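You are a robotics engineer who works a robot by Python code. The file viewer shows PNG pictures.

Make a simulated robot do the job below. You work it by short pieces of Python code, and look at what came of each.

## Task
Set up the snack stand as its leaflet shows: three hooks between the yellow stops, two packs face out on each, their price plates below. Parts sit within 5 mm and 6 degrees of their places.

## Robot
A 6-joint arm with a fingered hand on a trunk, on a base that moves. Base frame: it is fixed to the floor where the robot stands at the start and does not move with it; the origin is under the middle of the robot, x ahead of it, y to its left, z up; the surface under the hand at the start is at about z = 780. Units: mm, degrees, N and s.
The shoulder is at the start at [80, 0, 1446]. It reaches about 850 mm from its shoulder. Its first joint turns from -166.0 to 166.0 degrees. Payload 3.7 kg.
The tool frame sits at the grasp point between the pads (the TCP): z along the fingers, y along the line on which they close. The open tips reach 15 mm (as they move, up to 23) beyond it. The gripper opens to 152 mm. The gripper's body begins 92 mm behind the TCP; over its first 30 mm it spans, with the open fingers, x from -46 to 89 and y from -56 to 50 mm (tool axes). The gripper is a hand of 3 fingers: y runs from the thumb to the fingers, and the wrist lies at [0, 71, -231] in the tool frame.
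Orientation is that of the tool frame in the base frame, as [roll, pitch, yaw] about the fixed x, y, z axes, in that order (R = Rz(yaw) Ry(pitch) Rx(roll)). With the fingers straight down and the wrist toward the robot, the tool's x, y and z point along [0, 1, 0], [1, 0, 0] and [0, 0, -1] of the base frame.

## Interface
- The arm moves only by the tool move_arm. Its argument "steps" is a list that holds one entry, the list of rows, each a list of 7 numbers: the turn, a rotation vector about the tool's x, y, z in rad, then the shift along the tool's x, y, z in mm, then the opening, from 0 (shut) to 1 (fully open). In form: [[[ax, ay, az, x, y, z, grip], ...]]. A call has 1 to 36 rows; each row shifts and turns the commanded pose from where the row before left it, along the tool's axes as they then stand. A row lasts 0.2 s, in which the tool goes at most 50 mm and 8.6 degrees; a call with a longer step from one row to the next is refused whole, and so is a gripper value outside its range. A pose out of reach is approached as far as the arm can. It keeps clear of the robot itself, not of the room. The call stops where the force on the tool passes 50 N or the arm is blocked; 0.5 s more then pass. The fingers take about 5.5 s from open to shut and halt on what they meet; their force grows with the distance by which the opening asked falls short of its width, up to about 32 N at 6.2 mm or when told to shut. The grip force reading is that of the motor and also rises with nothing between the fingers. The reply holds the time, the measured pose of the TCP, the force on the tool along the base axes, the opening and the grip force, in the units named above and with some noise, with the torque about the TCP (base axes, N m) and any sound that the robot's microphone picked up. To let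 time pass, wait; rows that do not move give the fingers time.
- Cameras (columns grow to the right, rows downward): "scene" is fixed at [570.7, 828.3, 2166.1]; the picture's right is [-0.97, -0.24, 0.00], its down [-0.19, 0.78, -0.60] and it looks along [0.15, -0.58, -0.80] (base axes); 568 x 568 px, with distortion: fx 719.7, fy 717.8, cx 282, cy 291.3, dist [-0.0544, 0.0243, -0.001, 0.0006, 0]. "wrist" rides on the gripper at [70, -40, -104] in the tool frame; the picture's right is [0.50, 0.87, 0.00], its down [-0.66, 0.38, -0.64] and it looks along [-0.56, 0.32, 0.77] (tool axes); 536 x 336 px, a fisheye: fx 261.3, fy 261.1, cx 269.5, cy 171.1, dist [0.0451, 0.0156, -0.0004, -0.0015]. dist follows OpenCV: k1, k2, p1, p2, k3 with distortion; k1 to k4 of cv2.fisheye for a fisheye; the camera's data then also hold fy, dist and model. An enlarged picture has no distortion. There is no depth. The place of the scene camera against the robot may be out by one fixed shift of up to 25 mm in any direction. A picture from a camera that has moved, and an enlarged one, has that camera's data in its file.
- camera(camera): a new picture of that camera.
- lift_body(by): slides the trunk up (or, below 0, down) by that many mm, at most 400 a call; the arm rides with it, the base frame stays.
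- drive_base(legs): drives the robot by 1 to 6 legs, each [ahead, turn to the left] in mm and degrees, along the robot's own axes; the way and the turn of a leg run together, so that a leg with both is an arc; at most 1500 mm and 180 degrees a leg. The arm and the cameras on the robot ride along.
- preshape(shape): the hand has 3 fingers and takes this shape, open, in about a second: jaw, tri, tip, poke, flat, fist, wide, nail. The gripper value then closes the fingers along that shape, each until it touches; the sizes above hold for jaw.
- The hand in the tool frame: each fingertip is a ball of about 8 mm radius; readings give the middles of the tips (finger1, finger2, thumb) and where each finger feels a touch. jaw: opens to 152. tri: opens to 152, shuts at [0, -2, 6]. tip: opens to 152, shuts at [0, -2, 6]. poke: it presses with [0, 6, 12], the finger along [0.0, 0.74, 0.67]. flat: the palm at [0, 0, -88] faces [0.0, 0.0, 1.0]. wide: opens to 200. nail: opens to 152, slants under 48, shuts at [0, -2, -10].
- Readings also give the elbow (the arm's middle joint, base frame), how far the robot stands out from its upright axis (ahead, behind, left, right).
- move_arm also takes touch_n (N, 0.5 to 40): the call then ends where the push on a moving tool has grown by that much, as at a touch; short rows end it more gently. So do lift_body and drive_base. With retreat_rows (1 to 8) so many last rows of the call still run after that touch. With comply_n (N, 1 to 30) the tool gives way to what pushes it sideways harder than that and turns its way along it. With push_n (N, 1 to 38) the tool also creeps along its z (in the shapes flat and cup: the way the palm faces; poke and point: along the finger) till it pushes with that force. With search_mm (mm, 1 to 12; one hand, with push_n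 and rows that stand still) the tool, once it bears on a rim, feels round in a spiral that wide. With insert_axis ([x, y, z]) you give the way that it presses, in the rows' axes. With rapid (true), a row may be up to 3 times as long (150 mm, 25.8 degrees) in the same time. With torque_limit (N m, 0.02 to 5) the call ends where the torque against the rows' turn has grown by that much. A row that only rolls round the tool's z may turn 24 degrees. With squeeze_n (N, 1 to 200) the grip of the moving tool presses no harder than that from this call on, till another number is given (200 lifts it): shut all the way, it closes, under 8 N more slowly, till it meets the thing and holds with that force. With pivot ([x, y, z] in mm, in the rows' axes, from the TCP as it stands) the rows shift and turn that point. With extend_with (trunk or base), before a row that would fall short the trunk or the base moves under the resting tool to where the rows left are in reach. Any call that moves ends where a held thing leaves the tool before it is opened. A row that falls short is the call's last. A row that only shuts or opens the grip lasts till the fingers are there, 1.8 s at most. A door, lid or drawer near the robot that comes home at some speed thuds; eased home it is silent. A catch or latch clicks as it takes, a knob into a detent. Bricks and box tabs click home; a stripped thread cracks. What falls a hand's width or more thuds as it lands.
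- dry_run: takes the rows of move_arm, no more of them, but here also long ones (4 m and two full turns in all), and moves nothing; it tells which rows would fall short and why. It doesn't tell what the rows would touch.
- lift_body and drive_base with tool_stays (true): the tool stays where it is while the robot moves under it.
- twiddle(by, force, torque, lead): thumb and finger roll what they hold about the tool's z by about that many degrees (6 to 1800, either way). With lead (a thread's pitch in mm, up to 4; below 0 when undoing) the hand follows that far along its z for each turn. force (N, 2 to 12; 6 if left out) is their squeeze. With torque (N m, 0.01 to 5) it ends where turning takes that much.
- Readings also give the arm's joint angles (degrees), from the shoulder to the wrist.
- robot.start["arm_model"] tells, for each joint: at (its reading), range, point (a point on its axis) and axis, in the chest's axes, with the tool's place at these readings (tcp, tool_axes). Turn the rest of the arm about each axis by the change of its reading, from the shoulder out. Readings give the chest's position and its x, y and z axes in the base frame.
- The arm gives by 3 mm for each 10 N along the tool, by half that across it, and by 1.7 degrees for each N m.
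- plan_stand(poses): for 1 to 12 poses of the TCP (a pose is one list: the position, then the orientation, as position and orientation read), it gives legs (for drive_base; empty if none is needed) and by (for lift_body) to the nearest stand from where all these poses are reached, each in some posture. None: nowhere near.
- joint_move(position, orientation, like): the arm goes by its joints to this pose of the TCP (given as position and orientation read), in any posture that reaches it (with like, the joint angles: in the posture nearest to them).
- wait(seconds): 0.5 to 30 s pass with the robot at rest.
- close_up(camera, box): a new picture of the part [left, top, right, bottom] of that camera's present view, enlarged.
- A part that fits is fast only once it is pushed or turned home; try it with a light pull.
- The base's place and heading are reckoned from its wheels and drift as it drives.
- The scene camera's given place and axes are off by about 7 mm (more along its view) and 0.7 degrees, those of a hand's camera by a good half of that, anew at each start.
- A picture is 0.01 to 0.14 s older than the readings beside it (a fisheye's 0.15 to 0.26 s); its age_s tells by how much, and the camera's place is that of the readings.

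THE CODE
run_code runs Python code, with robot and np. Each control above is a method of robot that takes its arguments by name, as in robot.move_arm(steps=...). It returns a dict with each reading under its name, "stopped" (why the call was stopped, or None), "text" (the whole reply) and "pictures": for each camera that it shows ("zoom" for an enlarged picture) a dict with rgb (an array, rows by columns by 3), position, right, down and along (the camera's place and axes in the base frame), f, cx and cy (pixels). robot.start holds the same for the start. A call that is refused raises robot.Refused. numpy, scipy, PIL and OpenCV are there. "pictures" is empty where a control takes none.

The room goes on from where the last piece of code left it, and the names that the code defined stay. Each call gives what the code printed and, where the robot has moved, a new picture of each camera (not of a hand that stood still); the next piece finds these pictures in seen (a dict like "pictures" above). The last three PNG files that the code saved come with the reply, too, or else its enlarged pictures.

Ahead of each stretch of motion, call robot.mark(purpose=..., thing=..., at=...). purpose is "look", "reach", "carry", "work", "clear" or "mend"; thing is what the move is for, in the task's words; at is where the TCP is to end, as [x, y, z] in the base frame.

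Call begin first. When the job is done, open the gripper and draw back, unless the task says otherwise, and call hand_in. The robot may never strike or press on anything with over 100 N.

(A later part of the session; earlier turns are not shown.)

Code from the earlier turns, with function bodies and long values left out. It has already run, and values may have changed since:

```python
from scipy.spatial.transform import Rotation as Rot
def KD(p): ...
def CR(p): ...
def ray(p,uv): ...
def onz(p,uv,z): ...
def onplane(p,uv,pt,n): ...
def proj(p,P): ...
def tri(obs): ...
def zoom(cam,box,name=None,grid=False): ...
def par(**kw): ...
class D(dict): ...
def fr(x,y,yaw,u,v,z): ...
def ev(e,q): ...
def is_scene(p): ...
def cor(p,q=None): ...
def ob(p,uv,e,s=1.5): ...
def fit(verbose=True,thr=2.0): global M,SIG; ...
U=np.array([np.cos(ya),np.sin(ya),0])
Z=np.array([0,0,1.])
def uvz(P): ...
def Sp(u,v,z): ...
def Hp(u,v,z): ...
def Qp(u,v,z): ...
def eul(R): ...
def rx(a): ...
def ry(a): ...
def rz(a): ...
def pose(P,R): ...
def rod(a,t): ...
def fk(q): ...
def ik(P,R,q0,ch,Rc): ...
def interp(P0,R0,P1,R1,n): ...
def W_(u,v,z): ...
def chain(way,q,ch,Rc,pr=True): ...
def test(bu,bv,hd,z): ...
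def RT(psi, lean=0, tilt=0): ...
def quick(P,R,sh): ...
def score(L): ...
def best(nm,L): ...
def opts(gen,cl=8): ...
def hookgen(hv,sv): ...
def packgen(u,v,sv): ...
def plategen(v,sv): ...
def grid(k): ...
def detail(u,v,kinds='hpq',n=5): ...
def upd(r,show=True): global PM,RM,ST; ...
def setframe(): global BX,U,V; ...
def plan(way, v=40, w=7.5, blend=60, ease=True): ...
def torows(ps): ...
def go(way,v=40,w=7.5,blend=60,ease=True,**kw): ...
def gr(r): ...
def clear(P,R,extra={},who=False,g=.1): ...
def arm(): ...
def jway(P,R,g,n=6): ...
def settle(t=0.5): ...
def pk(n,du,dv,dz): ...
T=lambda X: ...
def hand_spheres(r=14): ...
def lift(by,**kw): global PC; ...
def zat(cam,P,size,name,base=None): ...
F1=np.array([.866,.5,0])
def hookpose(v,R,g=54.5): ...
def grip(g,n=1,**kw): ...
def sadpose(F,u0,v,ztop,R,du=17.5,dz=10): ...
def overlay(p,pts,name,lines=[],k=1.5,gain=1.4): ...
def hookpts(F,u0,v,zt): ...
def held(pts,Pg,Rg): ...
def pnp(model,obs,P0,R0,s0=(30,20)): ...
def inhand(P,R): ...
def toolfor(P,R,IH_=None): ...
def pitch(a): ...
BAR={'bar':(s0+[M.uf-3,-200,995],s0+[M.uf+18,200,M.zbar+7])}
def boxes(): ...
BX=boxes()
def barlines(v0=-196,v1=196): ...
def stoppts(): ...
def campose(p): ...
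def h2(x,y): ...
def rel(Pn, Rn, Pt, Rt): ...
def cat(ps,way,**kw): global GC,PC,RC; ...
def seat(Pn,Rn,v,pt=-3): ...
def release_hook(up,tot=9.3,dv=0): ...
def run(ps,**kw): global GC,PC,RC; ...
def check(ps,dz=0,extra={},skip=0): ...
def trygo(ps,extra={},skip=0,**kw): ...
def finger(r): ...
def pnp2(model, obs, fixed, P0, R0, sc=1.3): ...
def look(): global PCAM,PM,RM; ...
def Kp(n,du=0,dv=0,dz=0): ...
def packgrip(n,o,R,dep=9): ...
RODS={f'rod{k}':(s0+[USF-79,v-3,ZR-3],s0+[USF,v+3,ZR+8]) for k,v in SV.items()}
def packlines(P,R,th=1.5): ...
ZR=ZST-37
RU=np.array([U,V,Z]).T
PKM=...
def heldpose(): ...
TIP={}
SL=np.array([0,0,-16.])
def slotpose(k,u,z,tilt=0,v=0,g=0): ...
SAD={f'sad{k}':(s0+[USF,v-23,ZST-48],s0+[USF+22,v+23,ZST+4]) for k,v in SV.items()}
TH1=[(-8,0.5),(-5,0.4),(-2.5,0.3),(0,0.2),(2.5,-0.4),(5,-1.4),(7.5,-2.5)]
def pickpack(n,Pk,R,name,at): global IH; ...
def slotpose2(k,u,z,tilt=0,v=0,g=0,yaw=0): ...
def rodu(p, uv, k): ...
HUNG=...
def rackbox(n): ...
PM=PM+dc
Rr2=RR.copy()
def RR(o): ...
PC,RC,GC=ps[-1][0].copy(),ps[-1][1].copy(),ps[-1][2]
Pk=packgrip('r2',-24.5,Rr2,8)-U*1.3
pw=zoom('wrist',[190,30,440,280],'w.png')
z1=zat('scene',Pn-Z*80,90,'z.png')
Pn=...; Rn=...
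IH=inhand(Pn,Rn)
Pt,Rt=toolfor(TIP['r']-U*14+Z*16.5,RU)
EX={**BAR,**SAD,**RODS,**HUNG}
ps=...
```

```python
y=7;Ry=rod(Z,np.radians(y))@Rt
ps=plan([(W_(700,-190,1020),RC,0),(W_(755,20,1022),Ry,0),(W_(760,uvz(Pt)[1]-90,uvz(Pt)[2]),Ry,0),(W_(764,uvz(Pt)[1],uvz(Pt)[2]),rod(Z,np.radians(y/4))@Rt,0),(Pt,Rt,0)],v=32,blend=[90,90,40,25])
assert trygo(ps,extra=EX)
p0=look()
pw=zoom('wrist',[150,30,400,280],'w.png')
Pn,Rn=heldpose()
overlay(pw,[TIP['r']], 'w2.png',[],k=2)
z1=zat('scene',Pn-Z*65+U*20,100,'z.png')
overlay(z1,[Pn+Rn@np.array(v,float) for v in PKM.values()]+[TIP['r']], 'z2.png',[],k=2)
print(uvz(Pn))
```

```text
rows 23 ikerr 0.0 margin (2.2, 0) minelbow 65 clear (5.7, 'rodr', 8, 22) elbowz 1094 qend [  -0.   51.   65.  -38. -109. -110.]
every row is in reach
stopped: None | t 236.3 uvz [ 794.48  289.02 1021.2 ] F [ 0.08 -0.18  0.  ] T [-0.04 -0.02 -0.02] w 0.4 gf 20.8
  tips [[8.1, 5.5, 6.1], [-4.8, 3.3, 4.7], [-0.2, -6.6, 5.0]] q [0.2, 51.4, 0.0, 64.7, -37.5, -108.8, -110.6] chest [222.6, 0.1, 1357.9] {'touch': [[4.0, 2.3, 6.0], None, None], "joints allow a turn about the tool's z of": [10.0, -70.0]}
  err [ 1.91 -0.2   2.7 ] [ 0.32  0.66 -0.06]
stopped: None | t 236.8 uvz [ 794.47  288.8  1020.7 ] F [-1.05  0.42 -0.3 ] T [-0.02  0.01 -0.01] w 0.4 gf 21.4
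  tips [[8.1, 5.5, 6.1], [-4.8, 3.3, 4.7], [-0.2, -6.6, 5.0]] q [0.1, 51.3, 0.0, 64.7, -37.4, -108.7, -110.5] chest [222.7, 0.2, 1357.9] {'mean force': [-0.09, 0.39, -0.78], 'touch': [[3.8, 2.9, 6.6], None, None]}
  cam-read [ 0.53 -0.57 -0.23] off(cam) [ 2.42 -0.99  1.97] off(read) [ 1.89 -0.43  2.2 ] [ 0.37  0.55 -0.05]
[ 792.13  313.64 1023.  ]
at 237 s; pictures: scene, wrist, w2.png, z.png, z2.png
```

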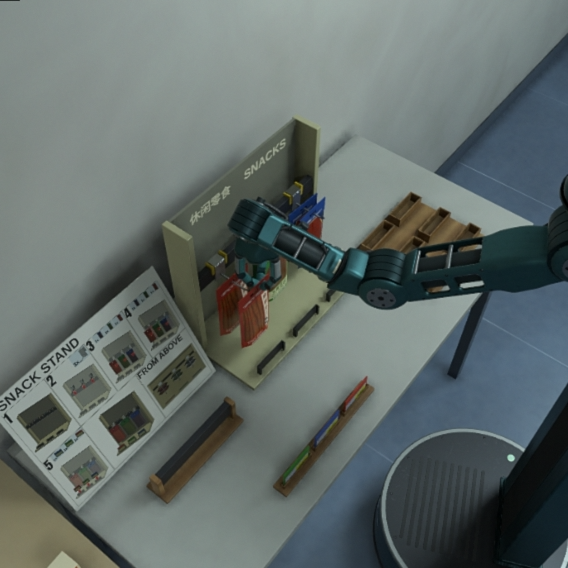

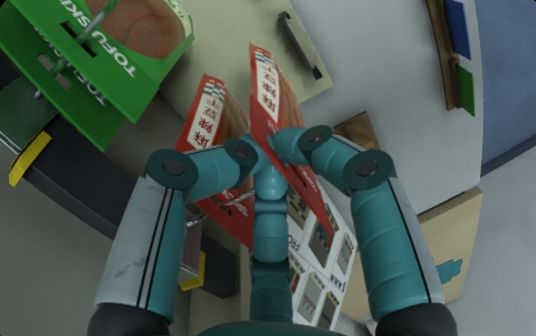

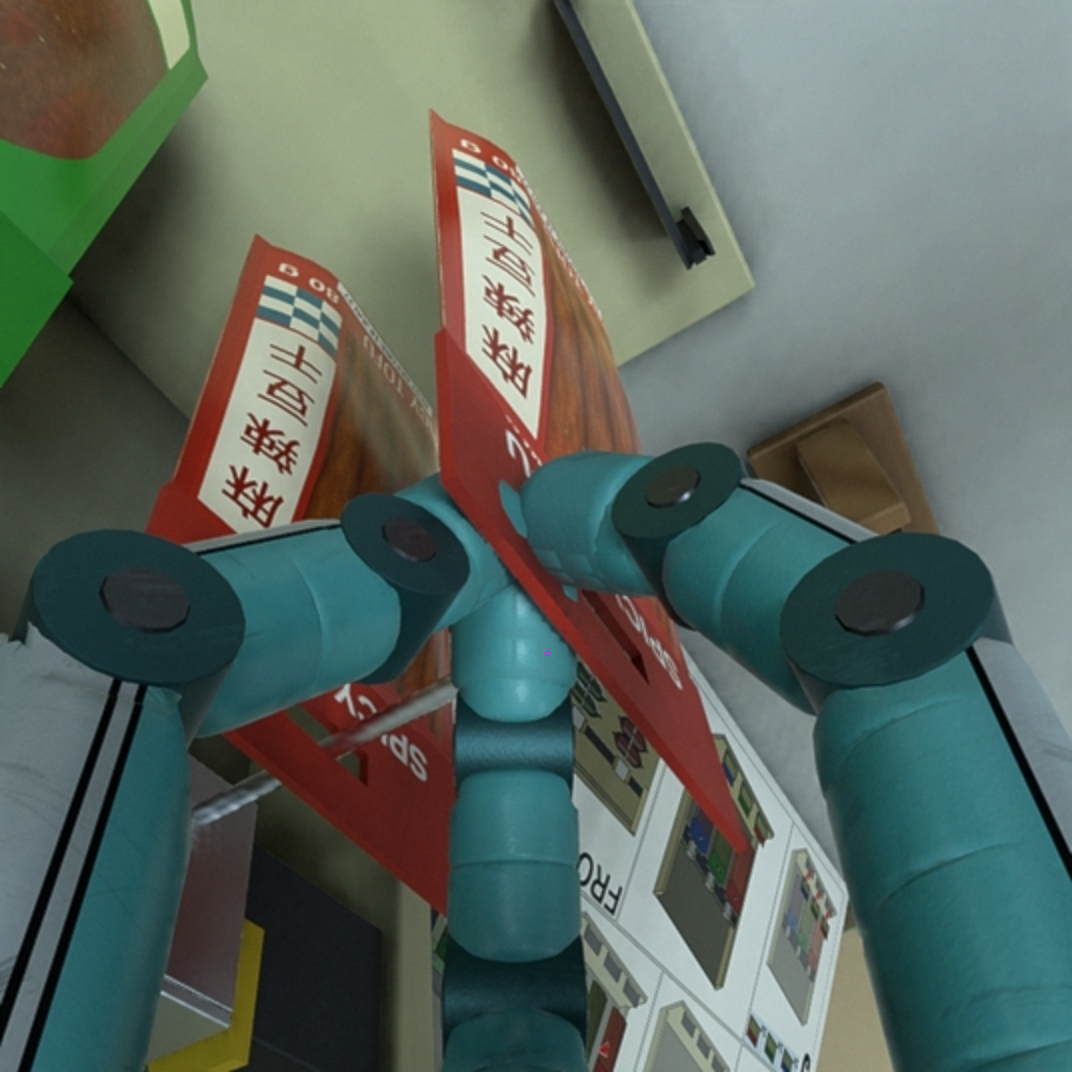

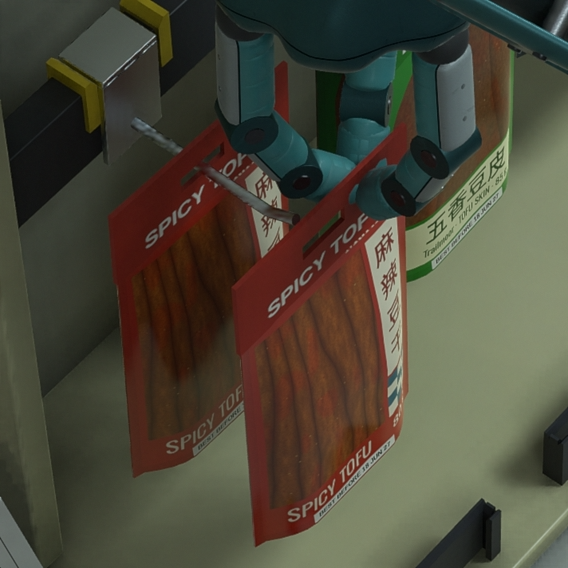

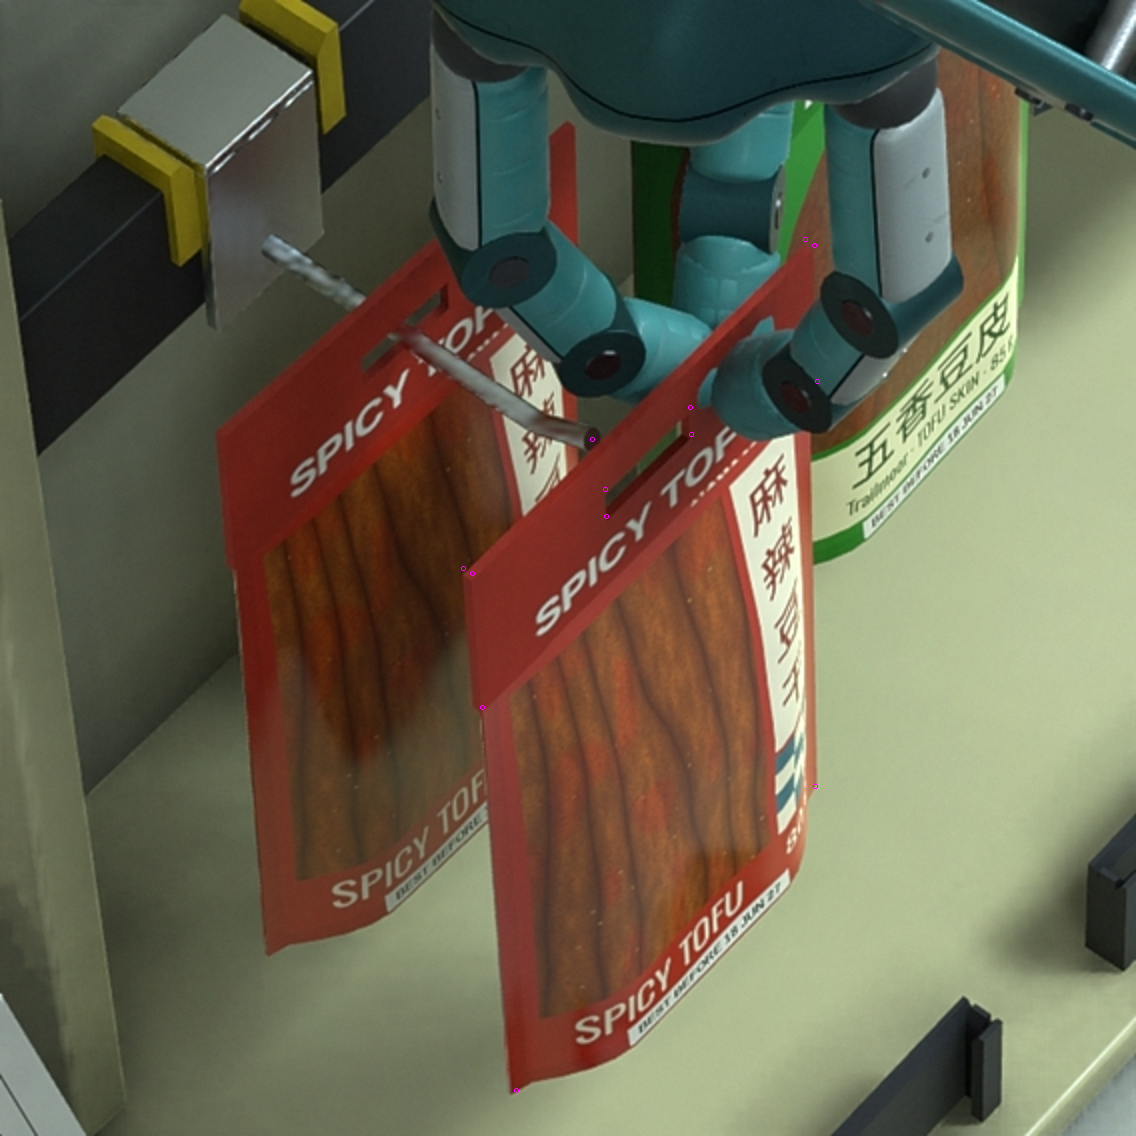

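```python
u_,d_=rodu(pw,h2(440,695),'r');print(u_,d_,rodu(pw,h2(210,810),'r'),rodu(z1,h2(440,356),'r'),rodu(z1,h2(270,246),'r'))
fx=[(pw,W_(u_,uvz(TIP['r'])[1],ZR-1.0),h2(440,695))]
Pn,Rn,dc=pnp2(PKM,[(pw,'TRb',h2(441,484)),(pw,'TRf',h2(454,476)),(pw,'HR',h2(445,330)),(pw,'TLb',h2(740,853)),(pw,'TLf',h2(750,850)),(pw,'sTL',h2(649,685)),(z1,'TLb',h2(464,571)),(z1,'HL',h2(483,711)),(z1,'sTR',h2(689,408)),(z1,'sBL',h2(607,520)),(z1,'TRf',h2(811,246))],fx,Pn,Rn)
print('slot-tip',uvz(Pn+Rn@SL-TIP['r']))
Pb,Rb,_=pnp2(PKM,[(pw,'HR',h2(173,483)),(pw,'sTL',h2(366,788)),(z1,'TLb',h2(217,433)),(z1,'HL',h2(237,571)),(z1,'sTR',h2(447,283)),(z1,'TRb',h2(568,121)),(z1,'BL',h2(268,956))],fx,W_(849,314,ZR+13.5),RU)
REF=(PC.copy(),RC.copy(),PM+dc,Pn+Rn@SL,Rn.copy())
TH5=[(u,z,0,0) for u,z in TH1]+[(10.5,-3.8,0,-0.7),(13.5,-5.1,0.3,-2.5),(16.5,-5.4,0.6,-5),(19.5,-5.4,1,-7.5),(22.5,-5.4,1.4,-9.5),(25.5,-5.4,1.8,-11),(28.5,-5.3,2.1,-12),(31.5,-5.2,2.3,-12),(34.5,-5.1,2.5,-12),(37,-5,2.5,-12),(39,-4.9,2.5,-12),(40.5,-4.9,2.5,-12)]
ps=[slotpose2('r',u,z,t,yaw=y) for u,z,t,y in TH5]
check(ps,extra={**BAR,**SAD,'hg':HUNG['hg']})
print([clear(P,R,{'rod':(np.array([801,312.6,998]),np.array([880,316.6,1003]))},True,0) for P,R,g in ps[::3]])
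```

```text
825.9 1.0 (879.9, 1.4) (840.1, 0.3) (881.7, 0.2)
pnp2 [ 792.54  313.36 1021.57] rot [0.16 0.24 0.24] camshift [ 0.25 -0.86 -0.77] res [-0.6  0.  -0.2  0.1  0.1 -0.2 -0.4 -0.  -0.2 -0.5  0.9  1.3  0.2  0.7  0.  -0.3  0.1  0.7 -0.3 -0.6  0.7  0.4  0.6 -0.9]
slot-tip [-11.19  -1.24   1.23]
pnp2 [ 850.48  313.35 1013.79] rot [ 1.26 -0.51 -0.95] camshift [-0.22 -0.88 -0.95] res [-0.4  0.1  0.8 -0.4  0.2 -0.8 -0.6  0.1  0.5 -0.1 -0.6  0.7  0.3 -0.2 -0.4 -0. ]
rows 19 ikerr 0.0 margin (7.0, 0) minelbow 39 clear (5.3, 'sadr', 10, 18) elbowz 1172 qend [   1.   62.   39.  -38. -101.  -91.]
[(8.6, 'rod', 7), (8.3, 'rod', 7), (7.1, 'rod', 7), (6.0, 'rod', 8), (6.4, 'rod', 8), (7.0, 'rod', 8), (7.2, 'rod', 8)]
at 237 s; pictures: none, as the robot has not moved
```

```python
TH5[-1]=(41,-4.9,2.7,-12)
ps=[slotpose2('r',u,z,t,yaw=y) for u,z,t,y in TH5]
robot.mark(purpose='carry',thing='second red pack',at=list(ps[-1][0]))
ok=trygo(ps,extra={**BAR,**SAD},touch_n=2.8)
p0=look()
pw=zoom('wrist',[150,30,400,280],'w.png')
z1=zat('scene',TIP['r']+U*45-Z*55,100,'z.png')
overlay(pw,[W_(881.5,314.6,ZR),TIP['r']], 'w2.png',packlines(W_(860.3,314.3,ZR+13),pitch(-6),1),k=2)
overlay(z1,[W_(881.5,314.6,ZR),TIP['r']], 'z2.png',packlines(W_(860.3,314.3,ZR+13),pitch(-6),1),k=2)
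```

```text
rows 19 ikerr 0.0 margin (7.0, 0) minelbow 39 clear (5.2, 'sadr', 10, 18) elbowz 1172 qend [   1.   62.   39.  -38. -101.  -91.]
every row is in reach
stopped: None | t 240.9 uvz [ 840.49  292.19 1013.4 ] F [-0.72 -0.09 -0.4 ] T [-0.01  0.02  0.01] w 0.4 gf 21.3
  tips [[8.1, 5.5, 6.1], [-4.8, 3.3, 4.7], [-0.2, -6.6, 5.0]] q [1.1, 63.2, 0.0, 36.9, -37.7, -100.4, -90.3] chest [222.5, 0.5, 1357.9] {'touch': [[4.0, 2.0, 5.5], [-27.4, 9.2, -4.5], None], "joints allow a turn about the tool's z of": [10.0, -80.0]}
  err [2.01 1.53 0.84] [ 0.33  0.44 -0.21]
stopped: None | t 241.6 uvz [ 840.26  292.2  1013.3 ] F [-0.06 -0.35  0.5 ] T [ 0.01 -0.02 -0.01] w 0.4 gf 20.5
  tips [[8.1, 5.5, 6.1], [-4.8, 3.3, 4.7], [-0.2, -6.6, 5.0]] q [1.1, 63.1, 0.0, 37.1, -37.7, -100.4, -90.3] chest [222.4, 0.5, 1357.9] {'mean force': [-0.04, 0.02, -0.03], 'touch': [[4.3, 2.1, 5.1], None, None]}
  cam-read [ 1.02 -1.54 -1.03] off(cam) [ 2.8   0.   -0.29] off(read) [1.79 1.54 0.74] [ 0.27  0.31 -0.17]
at 242 s; pictures: scene, wrist, z.png, w2.png, z2.png
```

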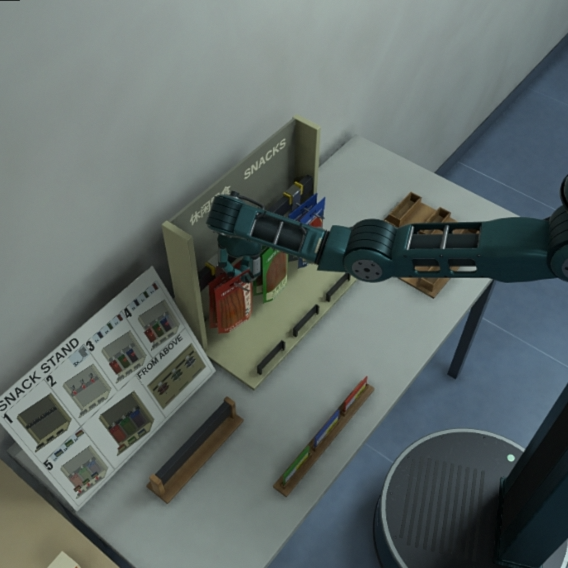

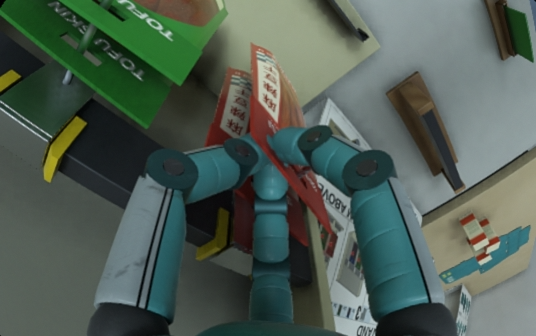

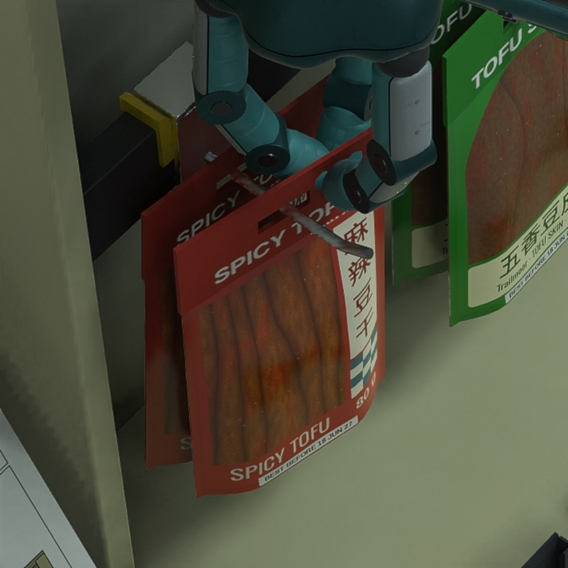

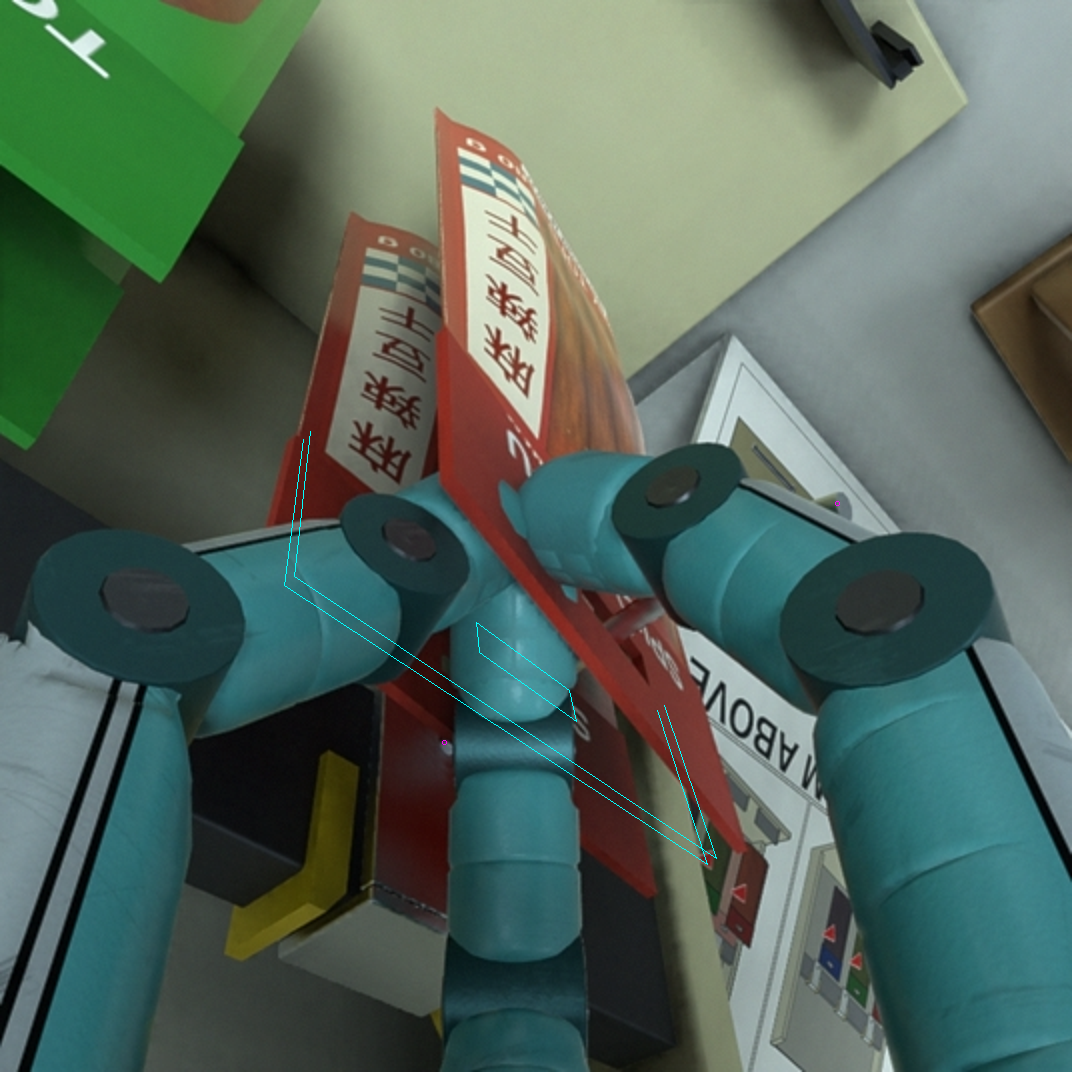

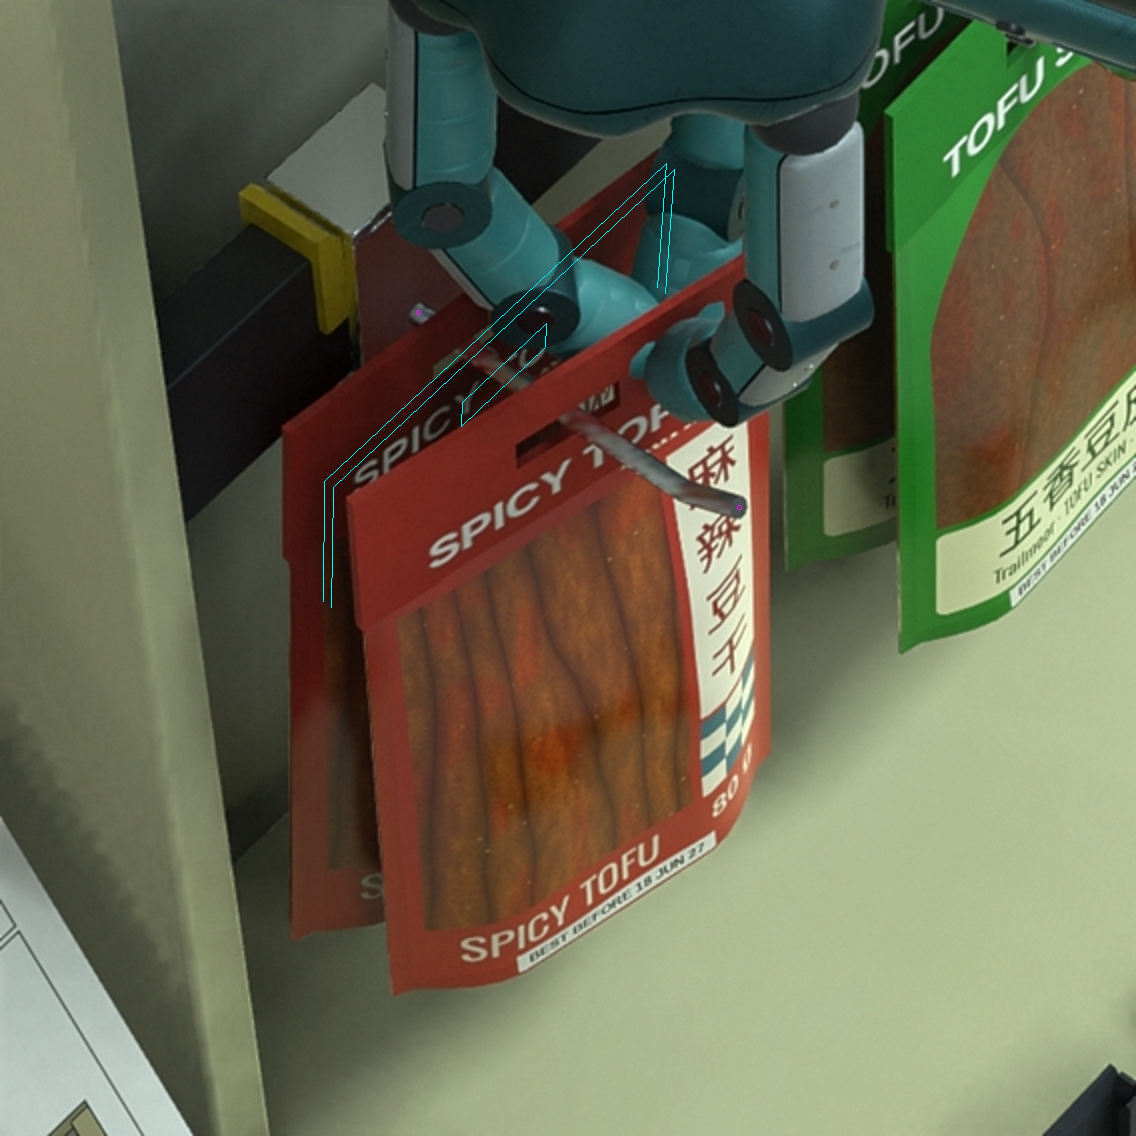

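```python
fx=[(pw,W_(881.7,314.65,ZR-0.8),h2(447,747))]
Pb,Rb,dc=pnp2(PKM,[(pw,'HR',h2(297,433)),(pw,'TLf',h2(657,892)),(pw,'TLb',h2(648,898)),(pw,'BR',h2(352,211)),(z1,'TLb',h2(282,426)),(z1,'HL',h2(291,562)),(z1,'BL',h2(292,941))],fx,W_(866,314,ZR+13.5),RU)
print(uvz(Pb+Rb@np.array([0,0,-12])))
P2,R2,dc2=pnp2(PKM,[(pw,'TRb',h2(441,484)),(pw,'HR',h2(447,328)),(pw,'TLf',h2(749,850)),(pw,'sTL',h2(649,685)),(z1,'TLb',h2(347,494)),(z1,'HL',h2(364,632)),(z1,'sTR',h2(619,379)),(z1,'sBL',h2(518,469)),(z1,'BL',h2(393,997))],fx,W_(843,315,ZR+16),RU)
print(uvz(P2+R2@SL))
print([rodu(z1,x,'r') for x in [h2(418,313),h2(472,355),h2(566,419)]])
overlay(pw,[], 'w2.png',packlines(Pb-dc,Rb,1),k=2)
overlay(z1,[], 'z2.png',packlines(Pb,Rb,1),k=2)
```

```text
pnp2 [ 869.29  310.99 1013.3 ] rot [ 2.33 -3.81 -4.99] camshift [ 1.03 -0.2  -1.5 ] res [-0.8 -0.9 -0.6  1.  -0.6  0.2  1.6  1.6  0.4  1.2 -0.3  1.5  1.1 -1.7  0.7 -1.5]
[ 870.11  311.44 1001.34]
pnp2 [ 844.57  315.37 1013.28] rot [  0.22  -2.26 -12.27] camshift [ 0.1  -1.27 -0.32] res [-1.3 -1.3  0.6  0.6 -0.7  0.7  0.5  1.7  0.6  1.3 -0.3 -0.5  0.5  0.7 -0.5  0.7  0.6 -0.6  1.1 -1.5]
[845.2  315.37 997.29]
[(881.8, 0.1), (867.7, 1.0), (844.3, 1.6)]
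at 242 s; pictures: w2.png, z2.png
```

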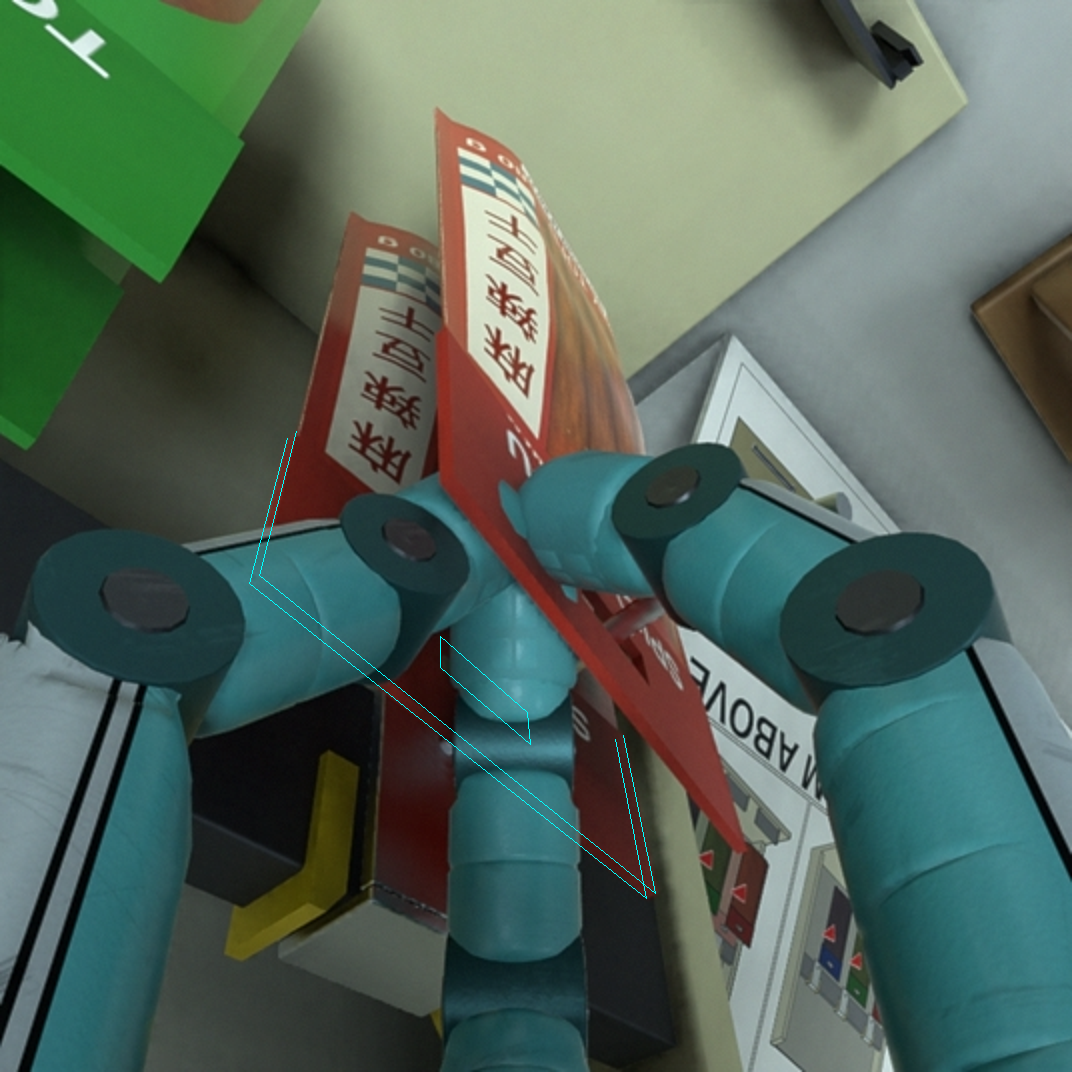

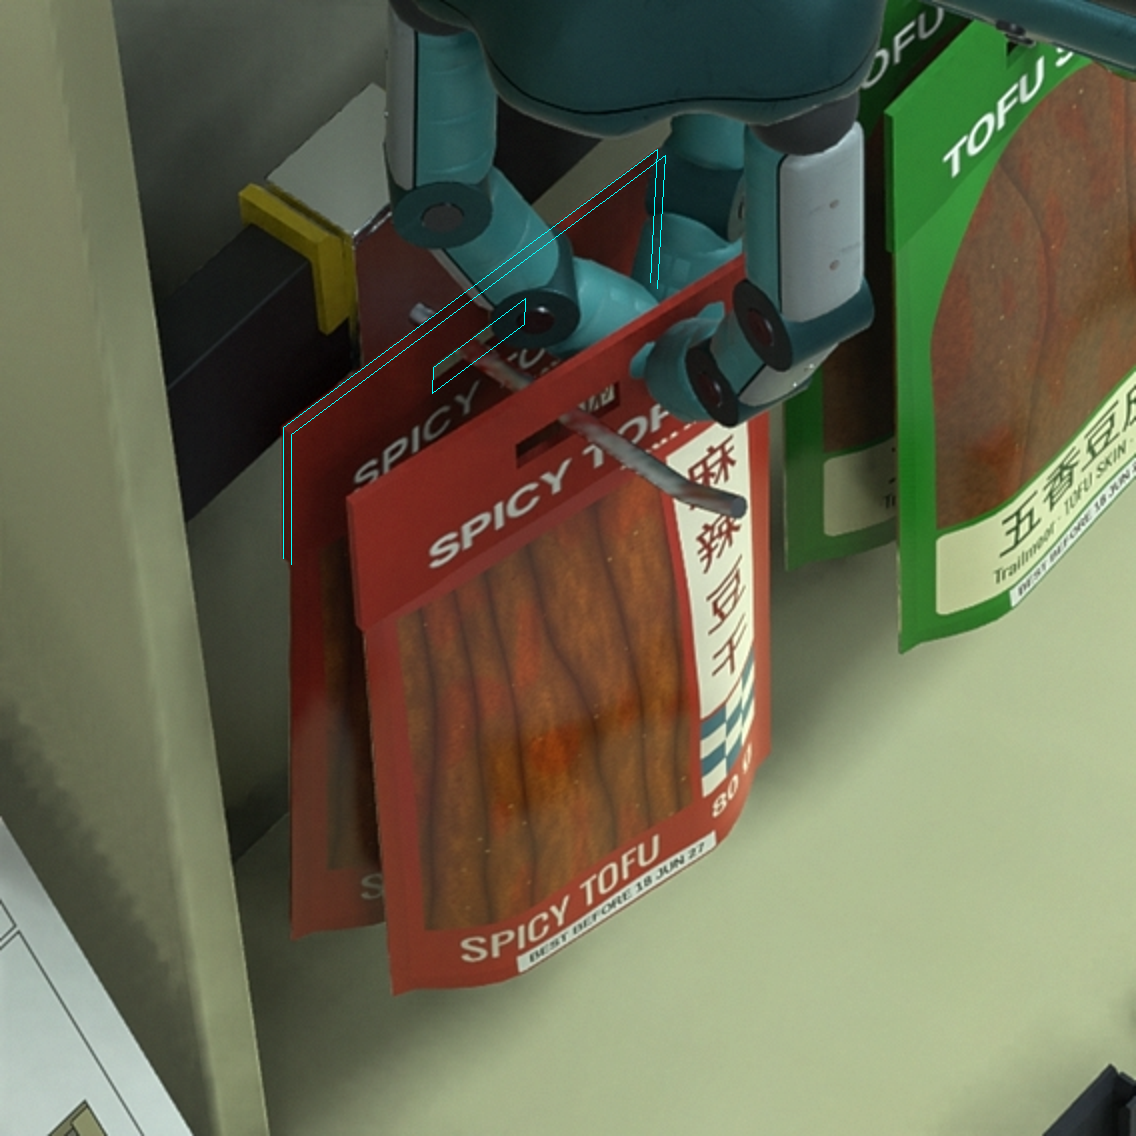

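```python
ps=[slotpose2('r',u,z,t,yaw=y,v=v) for u,z,t,y,v in [(39.8,-3.9,2.5,-11.5,0),(38,-3.3,2.1,-10,-.1),(36,-3.3,1.6,-7.3,-.3),(34,-3.4,1.1,-3.8,-.4),(32.5,-3.6,0.7,0,-.5)]]
robot.mark(purpose='carry',thing='second red pack',at=list(ps[-1][0]))
assert trygo(ps,extra={**BAR,**SAD},touch_n=3)
robot.mark(purpose='clear',thing='second red pack',at=list(PC+Z*34))
grip(0.086)
run(plan([(PC+Z*14,RC,GC),(PC+Z*34,RC,gr(19))],v=11,blend=5))
settle(0.8)
p0=look()
pw=zoom('wrist',[170,40,380,250],'w.png')
z1=zat('scene',TIP['r']+U*45-Z*55,100,'z.png')
L=packlines(W_(837.5,314.6,ZR+13),RU,1)
overlay(pw,[TIP['r'],W_(881.7,314.65,ZR-0.8)], 'w2.png',L,k=2)
overlay(z1,[], 'z2.png',L,k=2)
for r_ in (14,40,60,66,72): print(r_,finger(r_))
```

```text
rows 5 ikerr 0.0 margin (13.8, 0) minelbow 40 clear (6.6, 'sadr', 10, 0) elbowz 1216 qend [   1.   60.   45.  -37.  -98. -104.]
every row is in reach
stopped: None | t 243.1 uvz [ 837.5   290.03 1013.  ] F [-0.68 -0.19  0.  ] T [-0.05 -0.    0.  ] w 0.4 gf 21.3
  tips [[8.1, 5.5, 6.1], [-4.8, 3.3, 4.7], [-0.2, -6.6, 5.0]] q [1.4, 60.1, 0.0, 44.0, -36.5, -97.7, -103.6] chest [222.6, 0.5, 1357.9] {'touch': [[2.9, 1.6, 6.4], None, None], "joints allow a turn about the tool's z of": [10.0, -70.0]}
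  err [ 1.57  0.03 -0.78] [-0.14  0.23 -0.1 ]
stopped: None | t 244.2 uvz [ 837.72  290.01 1013.5 ] F [-0.35  0.06  0.5 ] T [ 0.01  0.   -0.01] w 13.2 gf 0.0
  tips [[12.7, 8.4, 7.3], [-14.5, 7.5, 7.4], [0.2, -14.7, 5.7]] q [1.5, 60.1, 0.0, 44.1, -36.4, -97.7, -103.5] chest [222.4, 0.4, 1357.9] {'mean force': [0.04, -0.19, -0.26], "joints allow a turn about the tool's z of": [10.0, -70.0]}
  err [ 1.79  0.02 -0.28] [-0.01  0.19 -0.1 ]
stopped: None | t 245.8 uvz [ 837.3   289.72 1048.4 ] F [-0.33 -0.25  0.2 ] T [-0.02  0.02  0.  ] w 20.4 gf 0.0
  tips [[16.9, 10.6, 6.8], [-16.5, 9.1, 7.6], [0.1, -19.6, 5.7]] q [1.4, 61.8, 0.0, 47.9, -37.0, -102.2, -106.8] chest [222.4, 0.5, 1357.9] {"joints allow a turn about the tool's z of": [20.0, -70.0]}
  err [ 1.37 -0.27  0.62] [-0.01  0.19 -0.1 ]
stopped: None | t 246.6 uvz [ 837.3   289.72 1048.3 ] F [ 0.09 -0.72 -1.1 ] T [0.04 0.01 0.01] w 20.5 gf 0.0
  tips [[16.9, 10.6, 6.8], [-16.5, 9.1, 7.6], [0.1, -19.6, 5.7]] q [1.4, 61.8, 0.0, 47.8, -37.0, -102.2, -106.7] chest [222.4, 0.4, 1357.9] {'mean force': [-0.09, 0.04, -0.04]}
stopped: None | t 247.1 uvz [ 837.3   289.72 1048.3 ] F [ 0.12 -0.28 -0.3 ] T [-0.04  0.    0.  ] w 20.5 gf 0.0
  tips [[16.9, 10.6, 6.8], [-16.5, 9.1, 7.6], [0.1, -19.6, 5.7]] q [1.4, 61.8, 0.0, 47.8, -37.0, -102.2, -106.7] chest [222.4, 0.4, 1357.9] {'mean force': [0.01, -0.19, 0.18]}
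  cam-read [-0.03  0.1   2.04] off(cam) [ 1.34 -0.17  2.56] off(read) [ 1.37 -0.27  0.52] [ 0.08  0.16 -0.25]
14 (array([14.,  6.]), array([33.8 , -7.36]), array([ 49.4, -39.6]), array([ 33., -88.]))
40 (array([40.,  6.]), array([52.67, -9.3 ]), array([ 59.81, -42.3 ]), array([ 33., -88.]))
60 (array([60.,  6.]), array([ 66.  , -11.89]), array([ 64.44, -44.89]), array([ 33., -88.]))
66 (array([66.,  6.]), array([ 70.  , -12.67]), array([ 65.83, -45.67]), array([ 33., -88.]))
72 (array([72.,  6.]), array([ 74.  , -13.44]), array([ 67.22, -46.44]), array([ 33., -88.]))
at 247 s; pictures: scene, wrist, z.png, w2.png, z2.png
```

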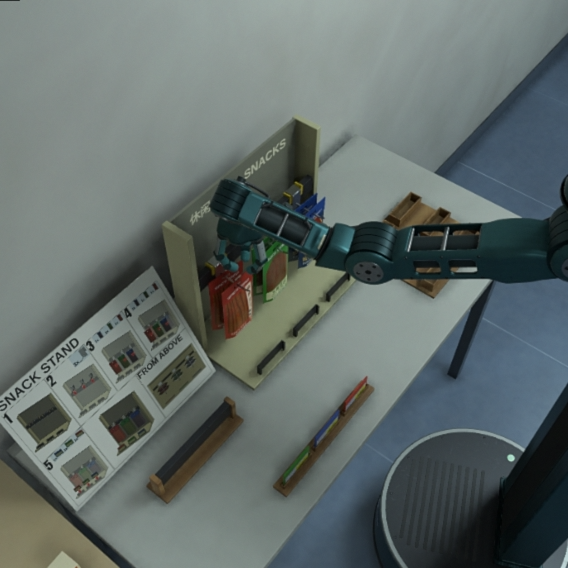

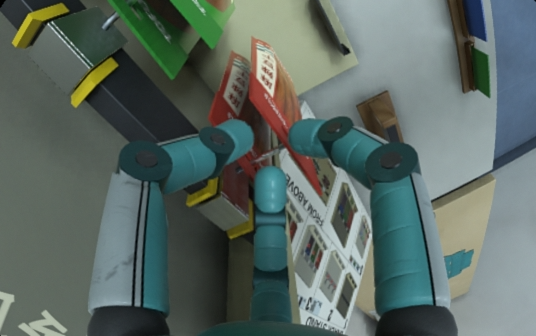

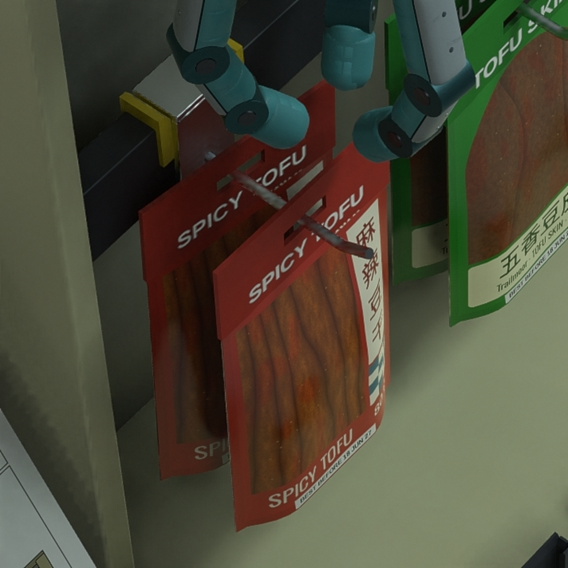

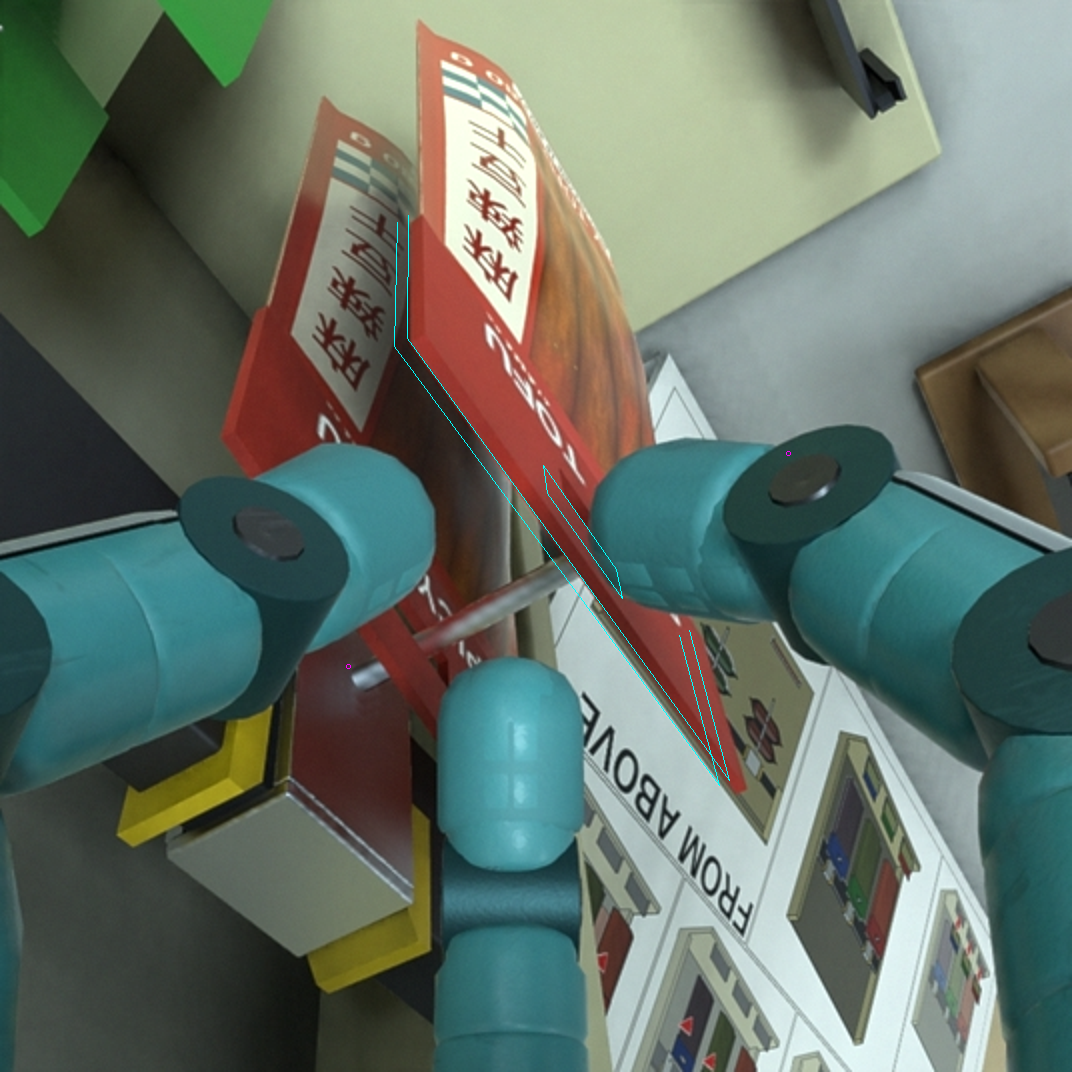

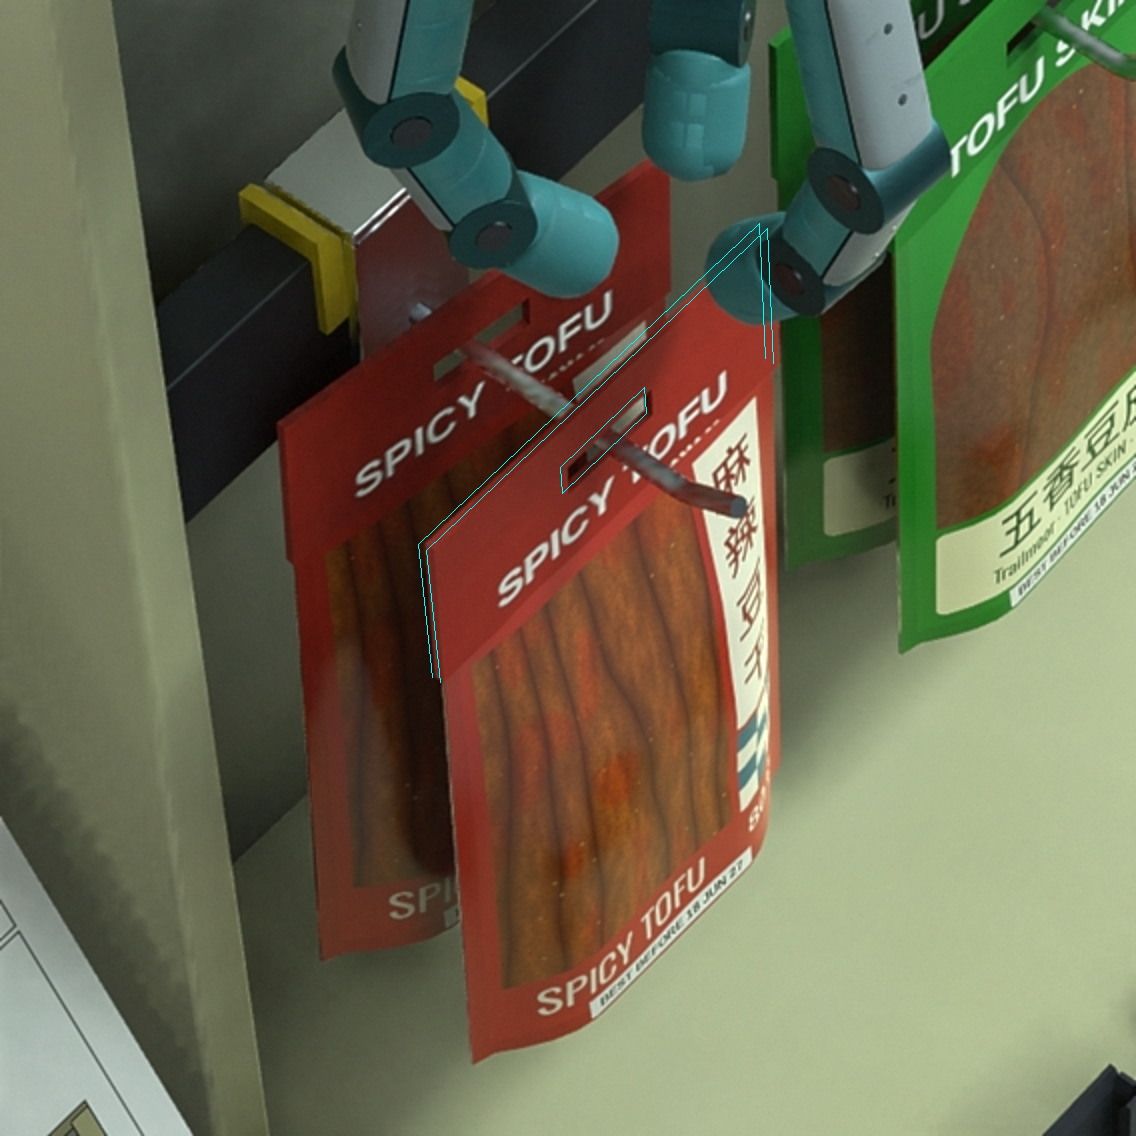

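```python
fx=[(pw,W_(881.7,314.65,ZR-0.8),h2(358,680))]
Pb,Rb,dc=pnp2(PKM,[(pw,'HR',h2(269,305)),(pw,'TRb',h2(221,437)),(pw,'BR',h2(323,96)),(z1,'TLb',h2(277,423)),(z1,'HL',h2(296,565)),(z1,'BL',h2(324,961)),(z1,'sTR',h2(528,297)),(z1,'sBL',h2(434,391))],fx,W_(870,311,ZR+13),RU)
P2,R2,dc2=pnp2(PKM,[(pw,'TRb',h2(408,344)),(pw,'HR',h2(425,214)),(pw,'TLf',h2(746,790)),(z1,'TLb',h2(425,545)),(z1,'HL',h2(445,684)),(z1,'sTR',h2(650,389)),(z1,'sBL',h2(568,494)),(z1,'BL',h2(473,1064))],fx,W_(837,315,ZR+13),RU)
OB={'bar':(np.array([883.5,-16,995.]),np.array([904,383,1036.])),'sad':(np.array([881.2,291.5,990]),np.array([903,337.6,1042])),
    'rod':RODS['rodr'],'r2':(np.array([835,266,973.]),np.array([838,362.5,1014])),'r2b':(np.array([824,266,845.]),np.array([849,362.5,973])),
    'g1':(np.array([861,135,973.]),np.array([866,232,1014.5])),'g2':(np.array([835,135,973.]),np.array([841,232,1014.5]))}
def edgepose(mid,r,yaw,tilt):
    R=rod(Z,np.radians(yaw))@RT(120,0,tilt)
    return mid-R@(-F1*r/2+np.array([0,0,6.])),R,gr(r)
mid=Pb+Rb@np.array([0,0,-9.])
print(uvz(mid),F1,BX['L'],BX['back'])
for tilt in (5,10,15,20,25,30):
    P,R,g=edgepose(mid,71,-6,tilt)
    ps=plan([(P+Z*30-U*15,R,g),(P,R,g)])
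    print(tilt,uvz(P),end=' ');check(ps,extra=OB)
    H=hand_spheres(71);cs=uvz(P+H[:,:3]@R.T);print('   ',cs[[0,1,7,8,10,14,15,17]].round(0).tolist())
```

```text
pnp2 [ 869.48  311.04 1013.89] rot [ 1.95 -0.5  -6.69] camshift [ 1.37 -0.86 -2.92] res [-0.8 -0.1 -0.4 -0.2  1.5  1.9 -0.3  0.1 -1.2  0.2  1.7 -2.2  0.7  0.5  0.4  1.4  0.  -1.3]
pnp2 [ 836.47  313.68 1013.24] rot [ 1.06 -0.44 -0.03] camshift [ 1.15 -1.16 -2.62] res [ 0.6 -0.7 -1.1  1.3 -0.   0.1  0.2 -0.6 -0.8 -0.7  0.8  0.5 -0.   1.   0.8  0.1  0.1 -1.1]
[ 869.58  311.34 1004.9 ] [0.87 0.5  0.  ] ([np.float64(879.7748128932387), np.float64(379.59236528135995), 780], [np.float64(946.6885749413871), np.float64(393.3600151700898), np.float64(1175.5489670256968)]) ([np.float64(937.9932208123244), np.float64(-24.463960166485577), 780], [np.float64(946.6885749413871), np.float64(393.3600151700898), np.float64(1175.5489670256968)])
5 [ 833.89  315.09 1007.78] rows 20 ikerr 0.0 margin (10.2, 13) minelbow 45 clear (-4.5, 'L', 8, 19) elbowz 1200 qend [ -4.  58.  45. -43. -99. -94.]
    [[764.0, 322.0, 996.0], [760.0, 323.0, 1015.0], [876.0, 372.0, 1005.0], [876.0, 375.0, 1024.0], [869.0, 370.0, 1057.0], [863.0, 250.0, 1005.0], [862.0, 248.0, 1024.0], [857.0, 254.0, 1057.0]]
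10 [ 833.77  315.11 1004.64] rows 20 ikerr 0.0 margin (10.6, 12) minelbow 49 clear (-3.5, 'L', 8, 19) elbowz 1178 qend [ -5.  53.  54. -46. -99. -93.]
    [[765.0, 322.0, 986.0], [760.0, 323.0, 1005.0], [876.0, 372.0, 1005.0], [874.0, 375.0, 1024.0], [865.0, 370.0, 1056.0], [863.0, 250.0, 1005.0], [861.0, 248.0, 1024.0], [853.0, 255.0, 1056.0]]
15 [ 833.93  315.09 1001.51] rows 20 ikerr 0.0 margin (11.2, 9) minelbow 49 clear (-2.2, 'L', 8, 19) elbowz 1159 qend [ -6.  49.  60. -49. -98. -92.]
    [[767.0, 322.0, 977.0], [760.0, 323.0, 995.0], [876.0, 372.0, 1005.0], [872.0, 375.0, 1024.0], [860.0, 371.0, 1055.0], [863.0, 250.0, 1005.0], [859.0, 249.0, 1024.0], [848.0, 255.0, 1055.0]]
20 [834.36 315.04 998.4 ] rows 20 ikerr 0.0 margin (11.7, 4) minelbow 49 clear (-1.5, 'bar', 7, 19) elbowz 1142 qend [ -7.  45.  65. -52. -96. -90.]
    [[770.0, 322.0, 968.0], [761.0, 323.0, 986.0], [876.0, 372.0, 1005.0], [871.0, 375.0, 1023.0], [856.0, 371.0, 1053.0], [863.0, 250.0, 1005.0], [857.0, 249.0, 1023.0], [844.0, 256.0, 1053.0]]
25 [835.06 314.97 995.34] rows 20 ikerr 0.0 margin (11.9, 3) minelbow 50 clear (-1.5, 'bar', 7, 19) elbowz 1127 qend [ -8.  42.  69. -55. -94. -87.]
    [[774.0, 321.0, 960.0], [763.0, 323.0, 976.0], [876.0, 372.0, 1005.0], [869.0, 375.0, 1023.0], [852.0, 372.0, 1051.0], [863.0, 250.0, 1005.0], [856.0, 249.0, 1023.0], [840.0, 256.0, 1051.0]]
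30 [836.02 314.87 992.35] rows 20 ikerr 0.0 margin (12.0, 3) minelbow 50 clear (-1.5, 'bar', 7, 19) elbowz 1114 qend [ -9.  39.  72. -58. -91. -83.]
    [[778.0, 321.0, 952.0], [766.0, 322.0, 967.0], [876.0, 372.0, 1005.0], [868.0, 375.0, 1022.0], [848.0, 372.0, 1049.0], [863.0, 250.0, 1005.0], [854.0, 249.0, 1022.0], [836.0, 257.0, 1049.0]]
at 247 s; pictures: none, as the robot has not moved
```

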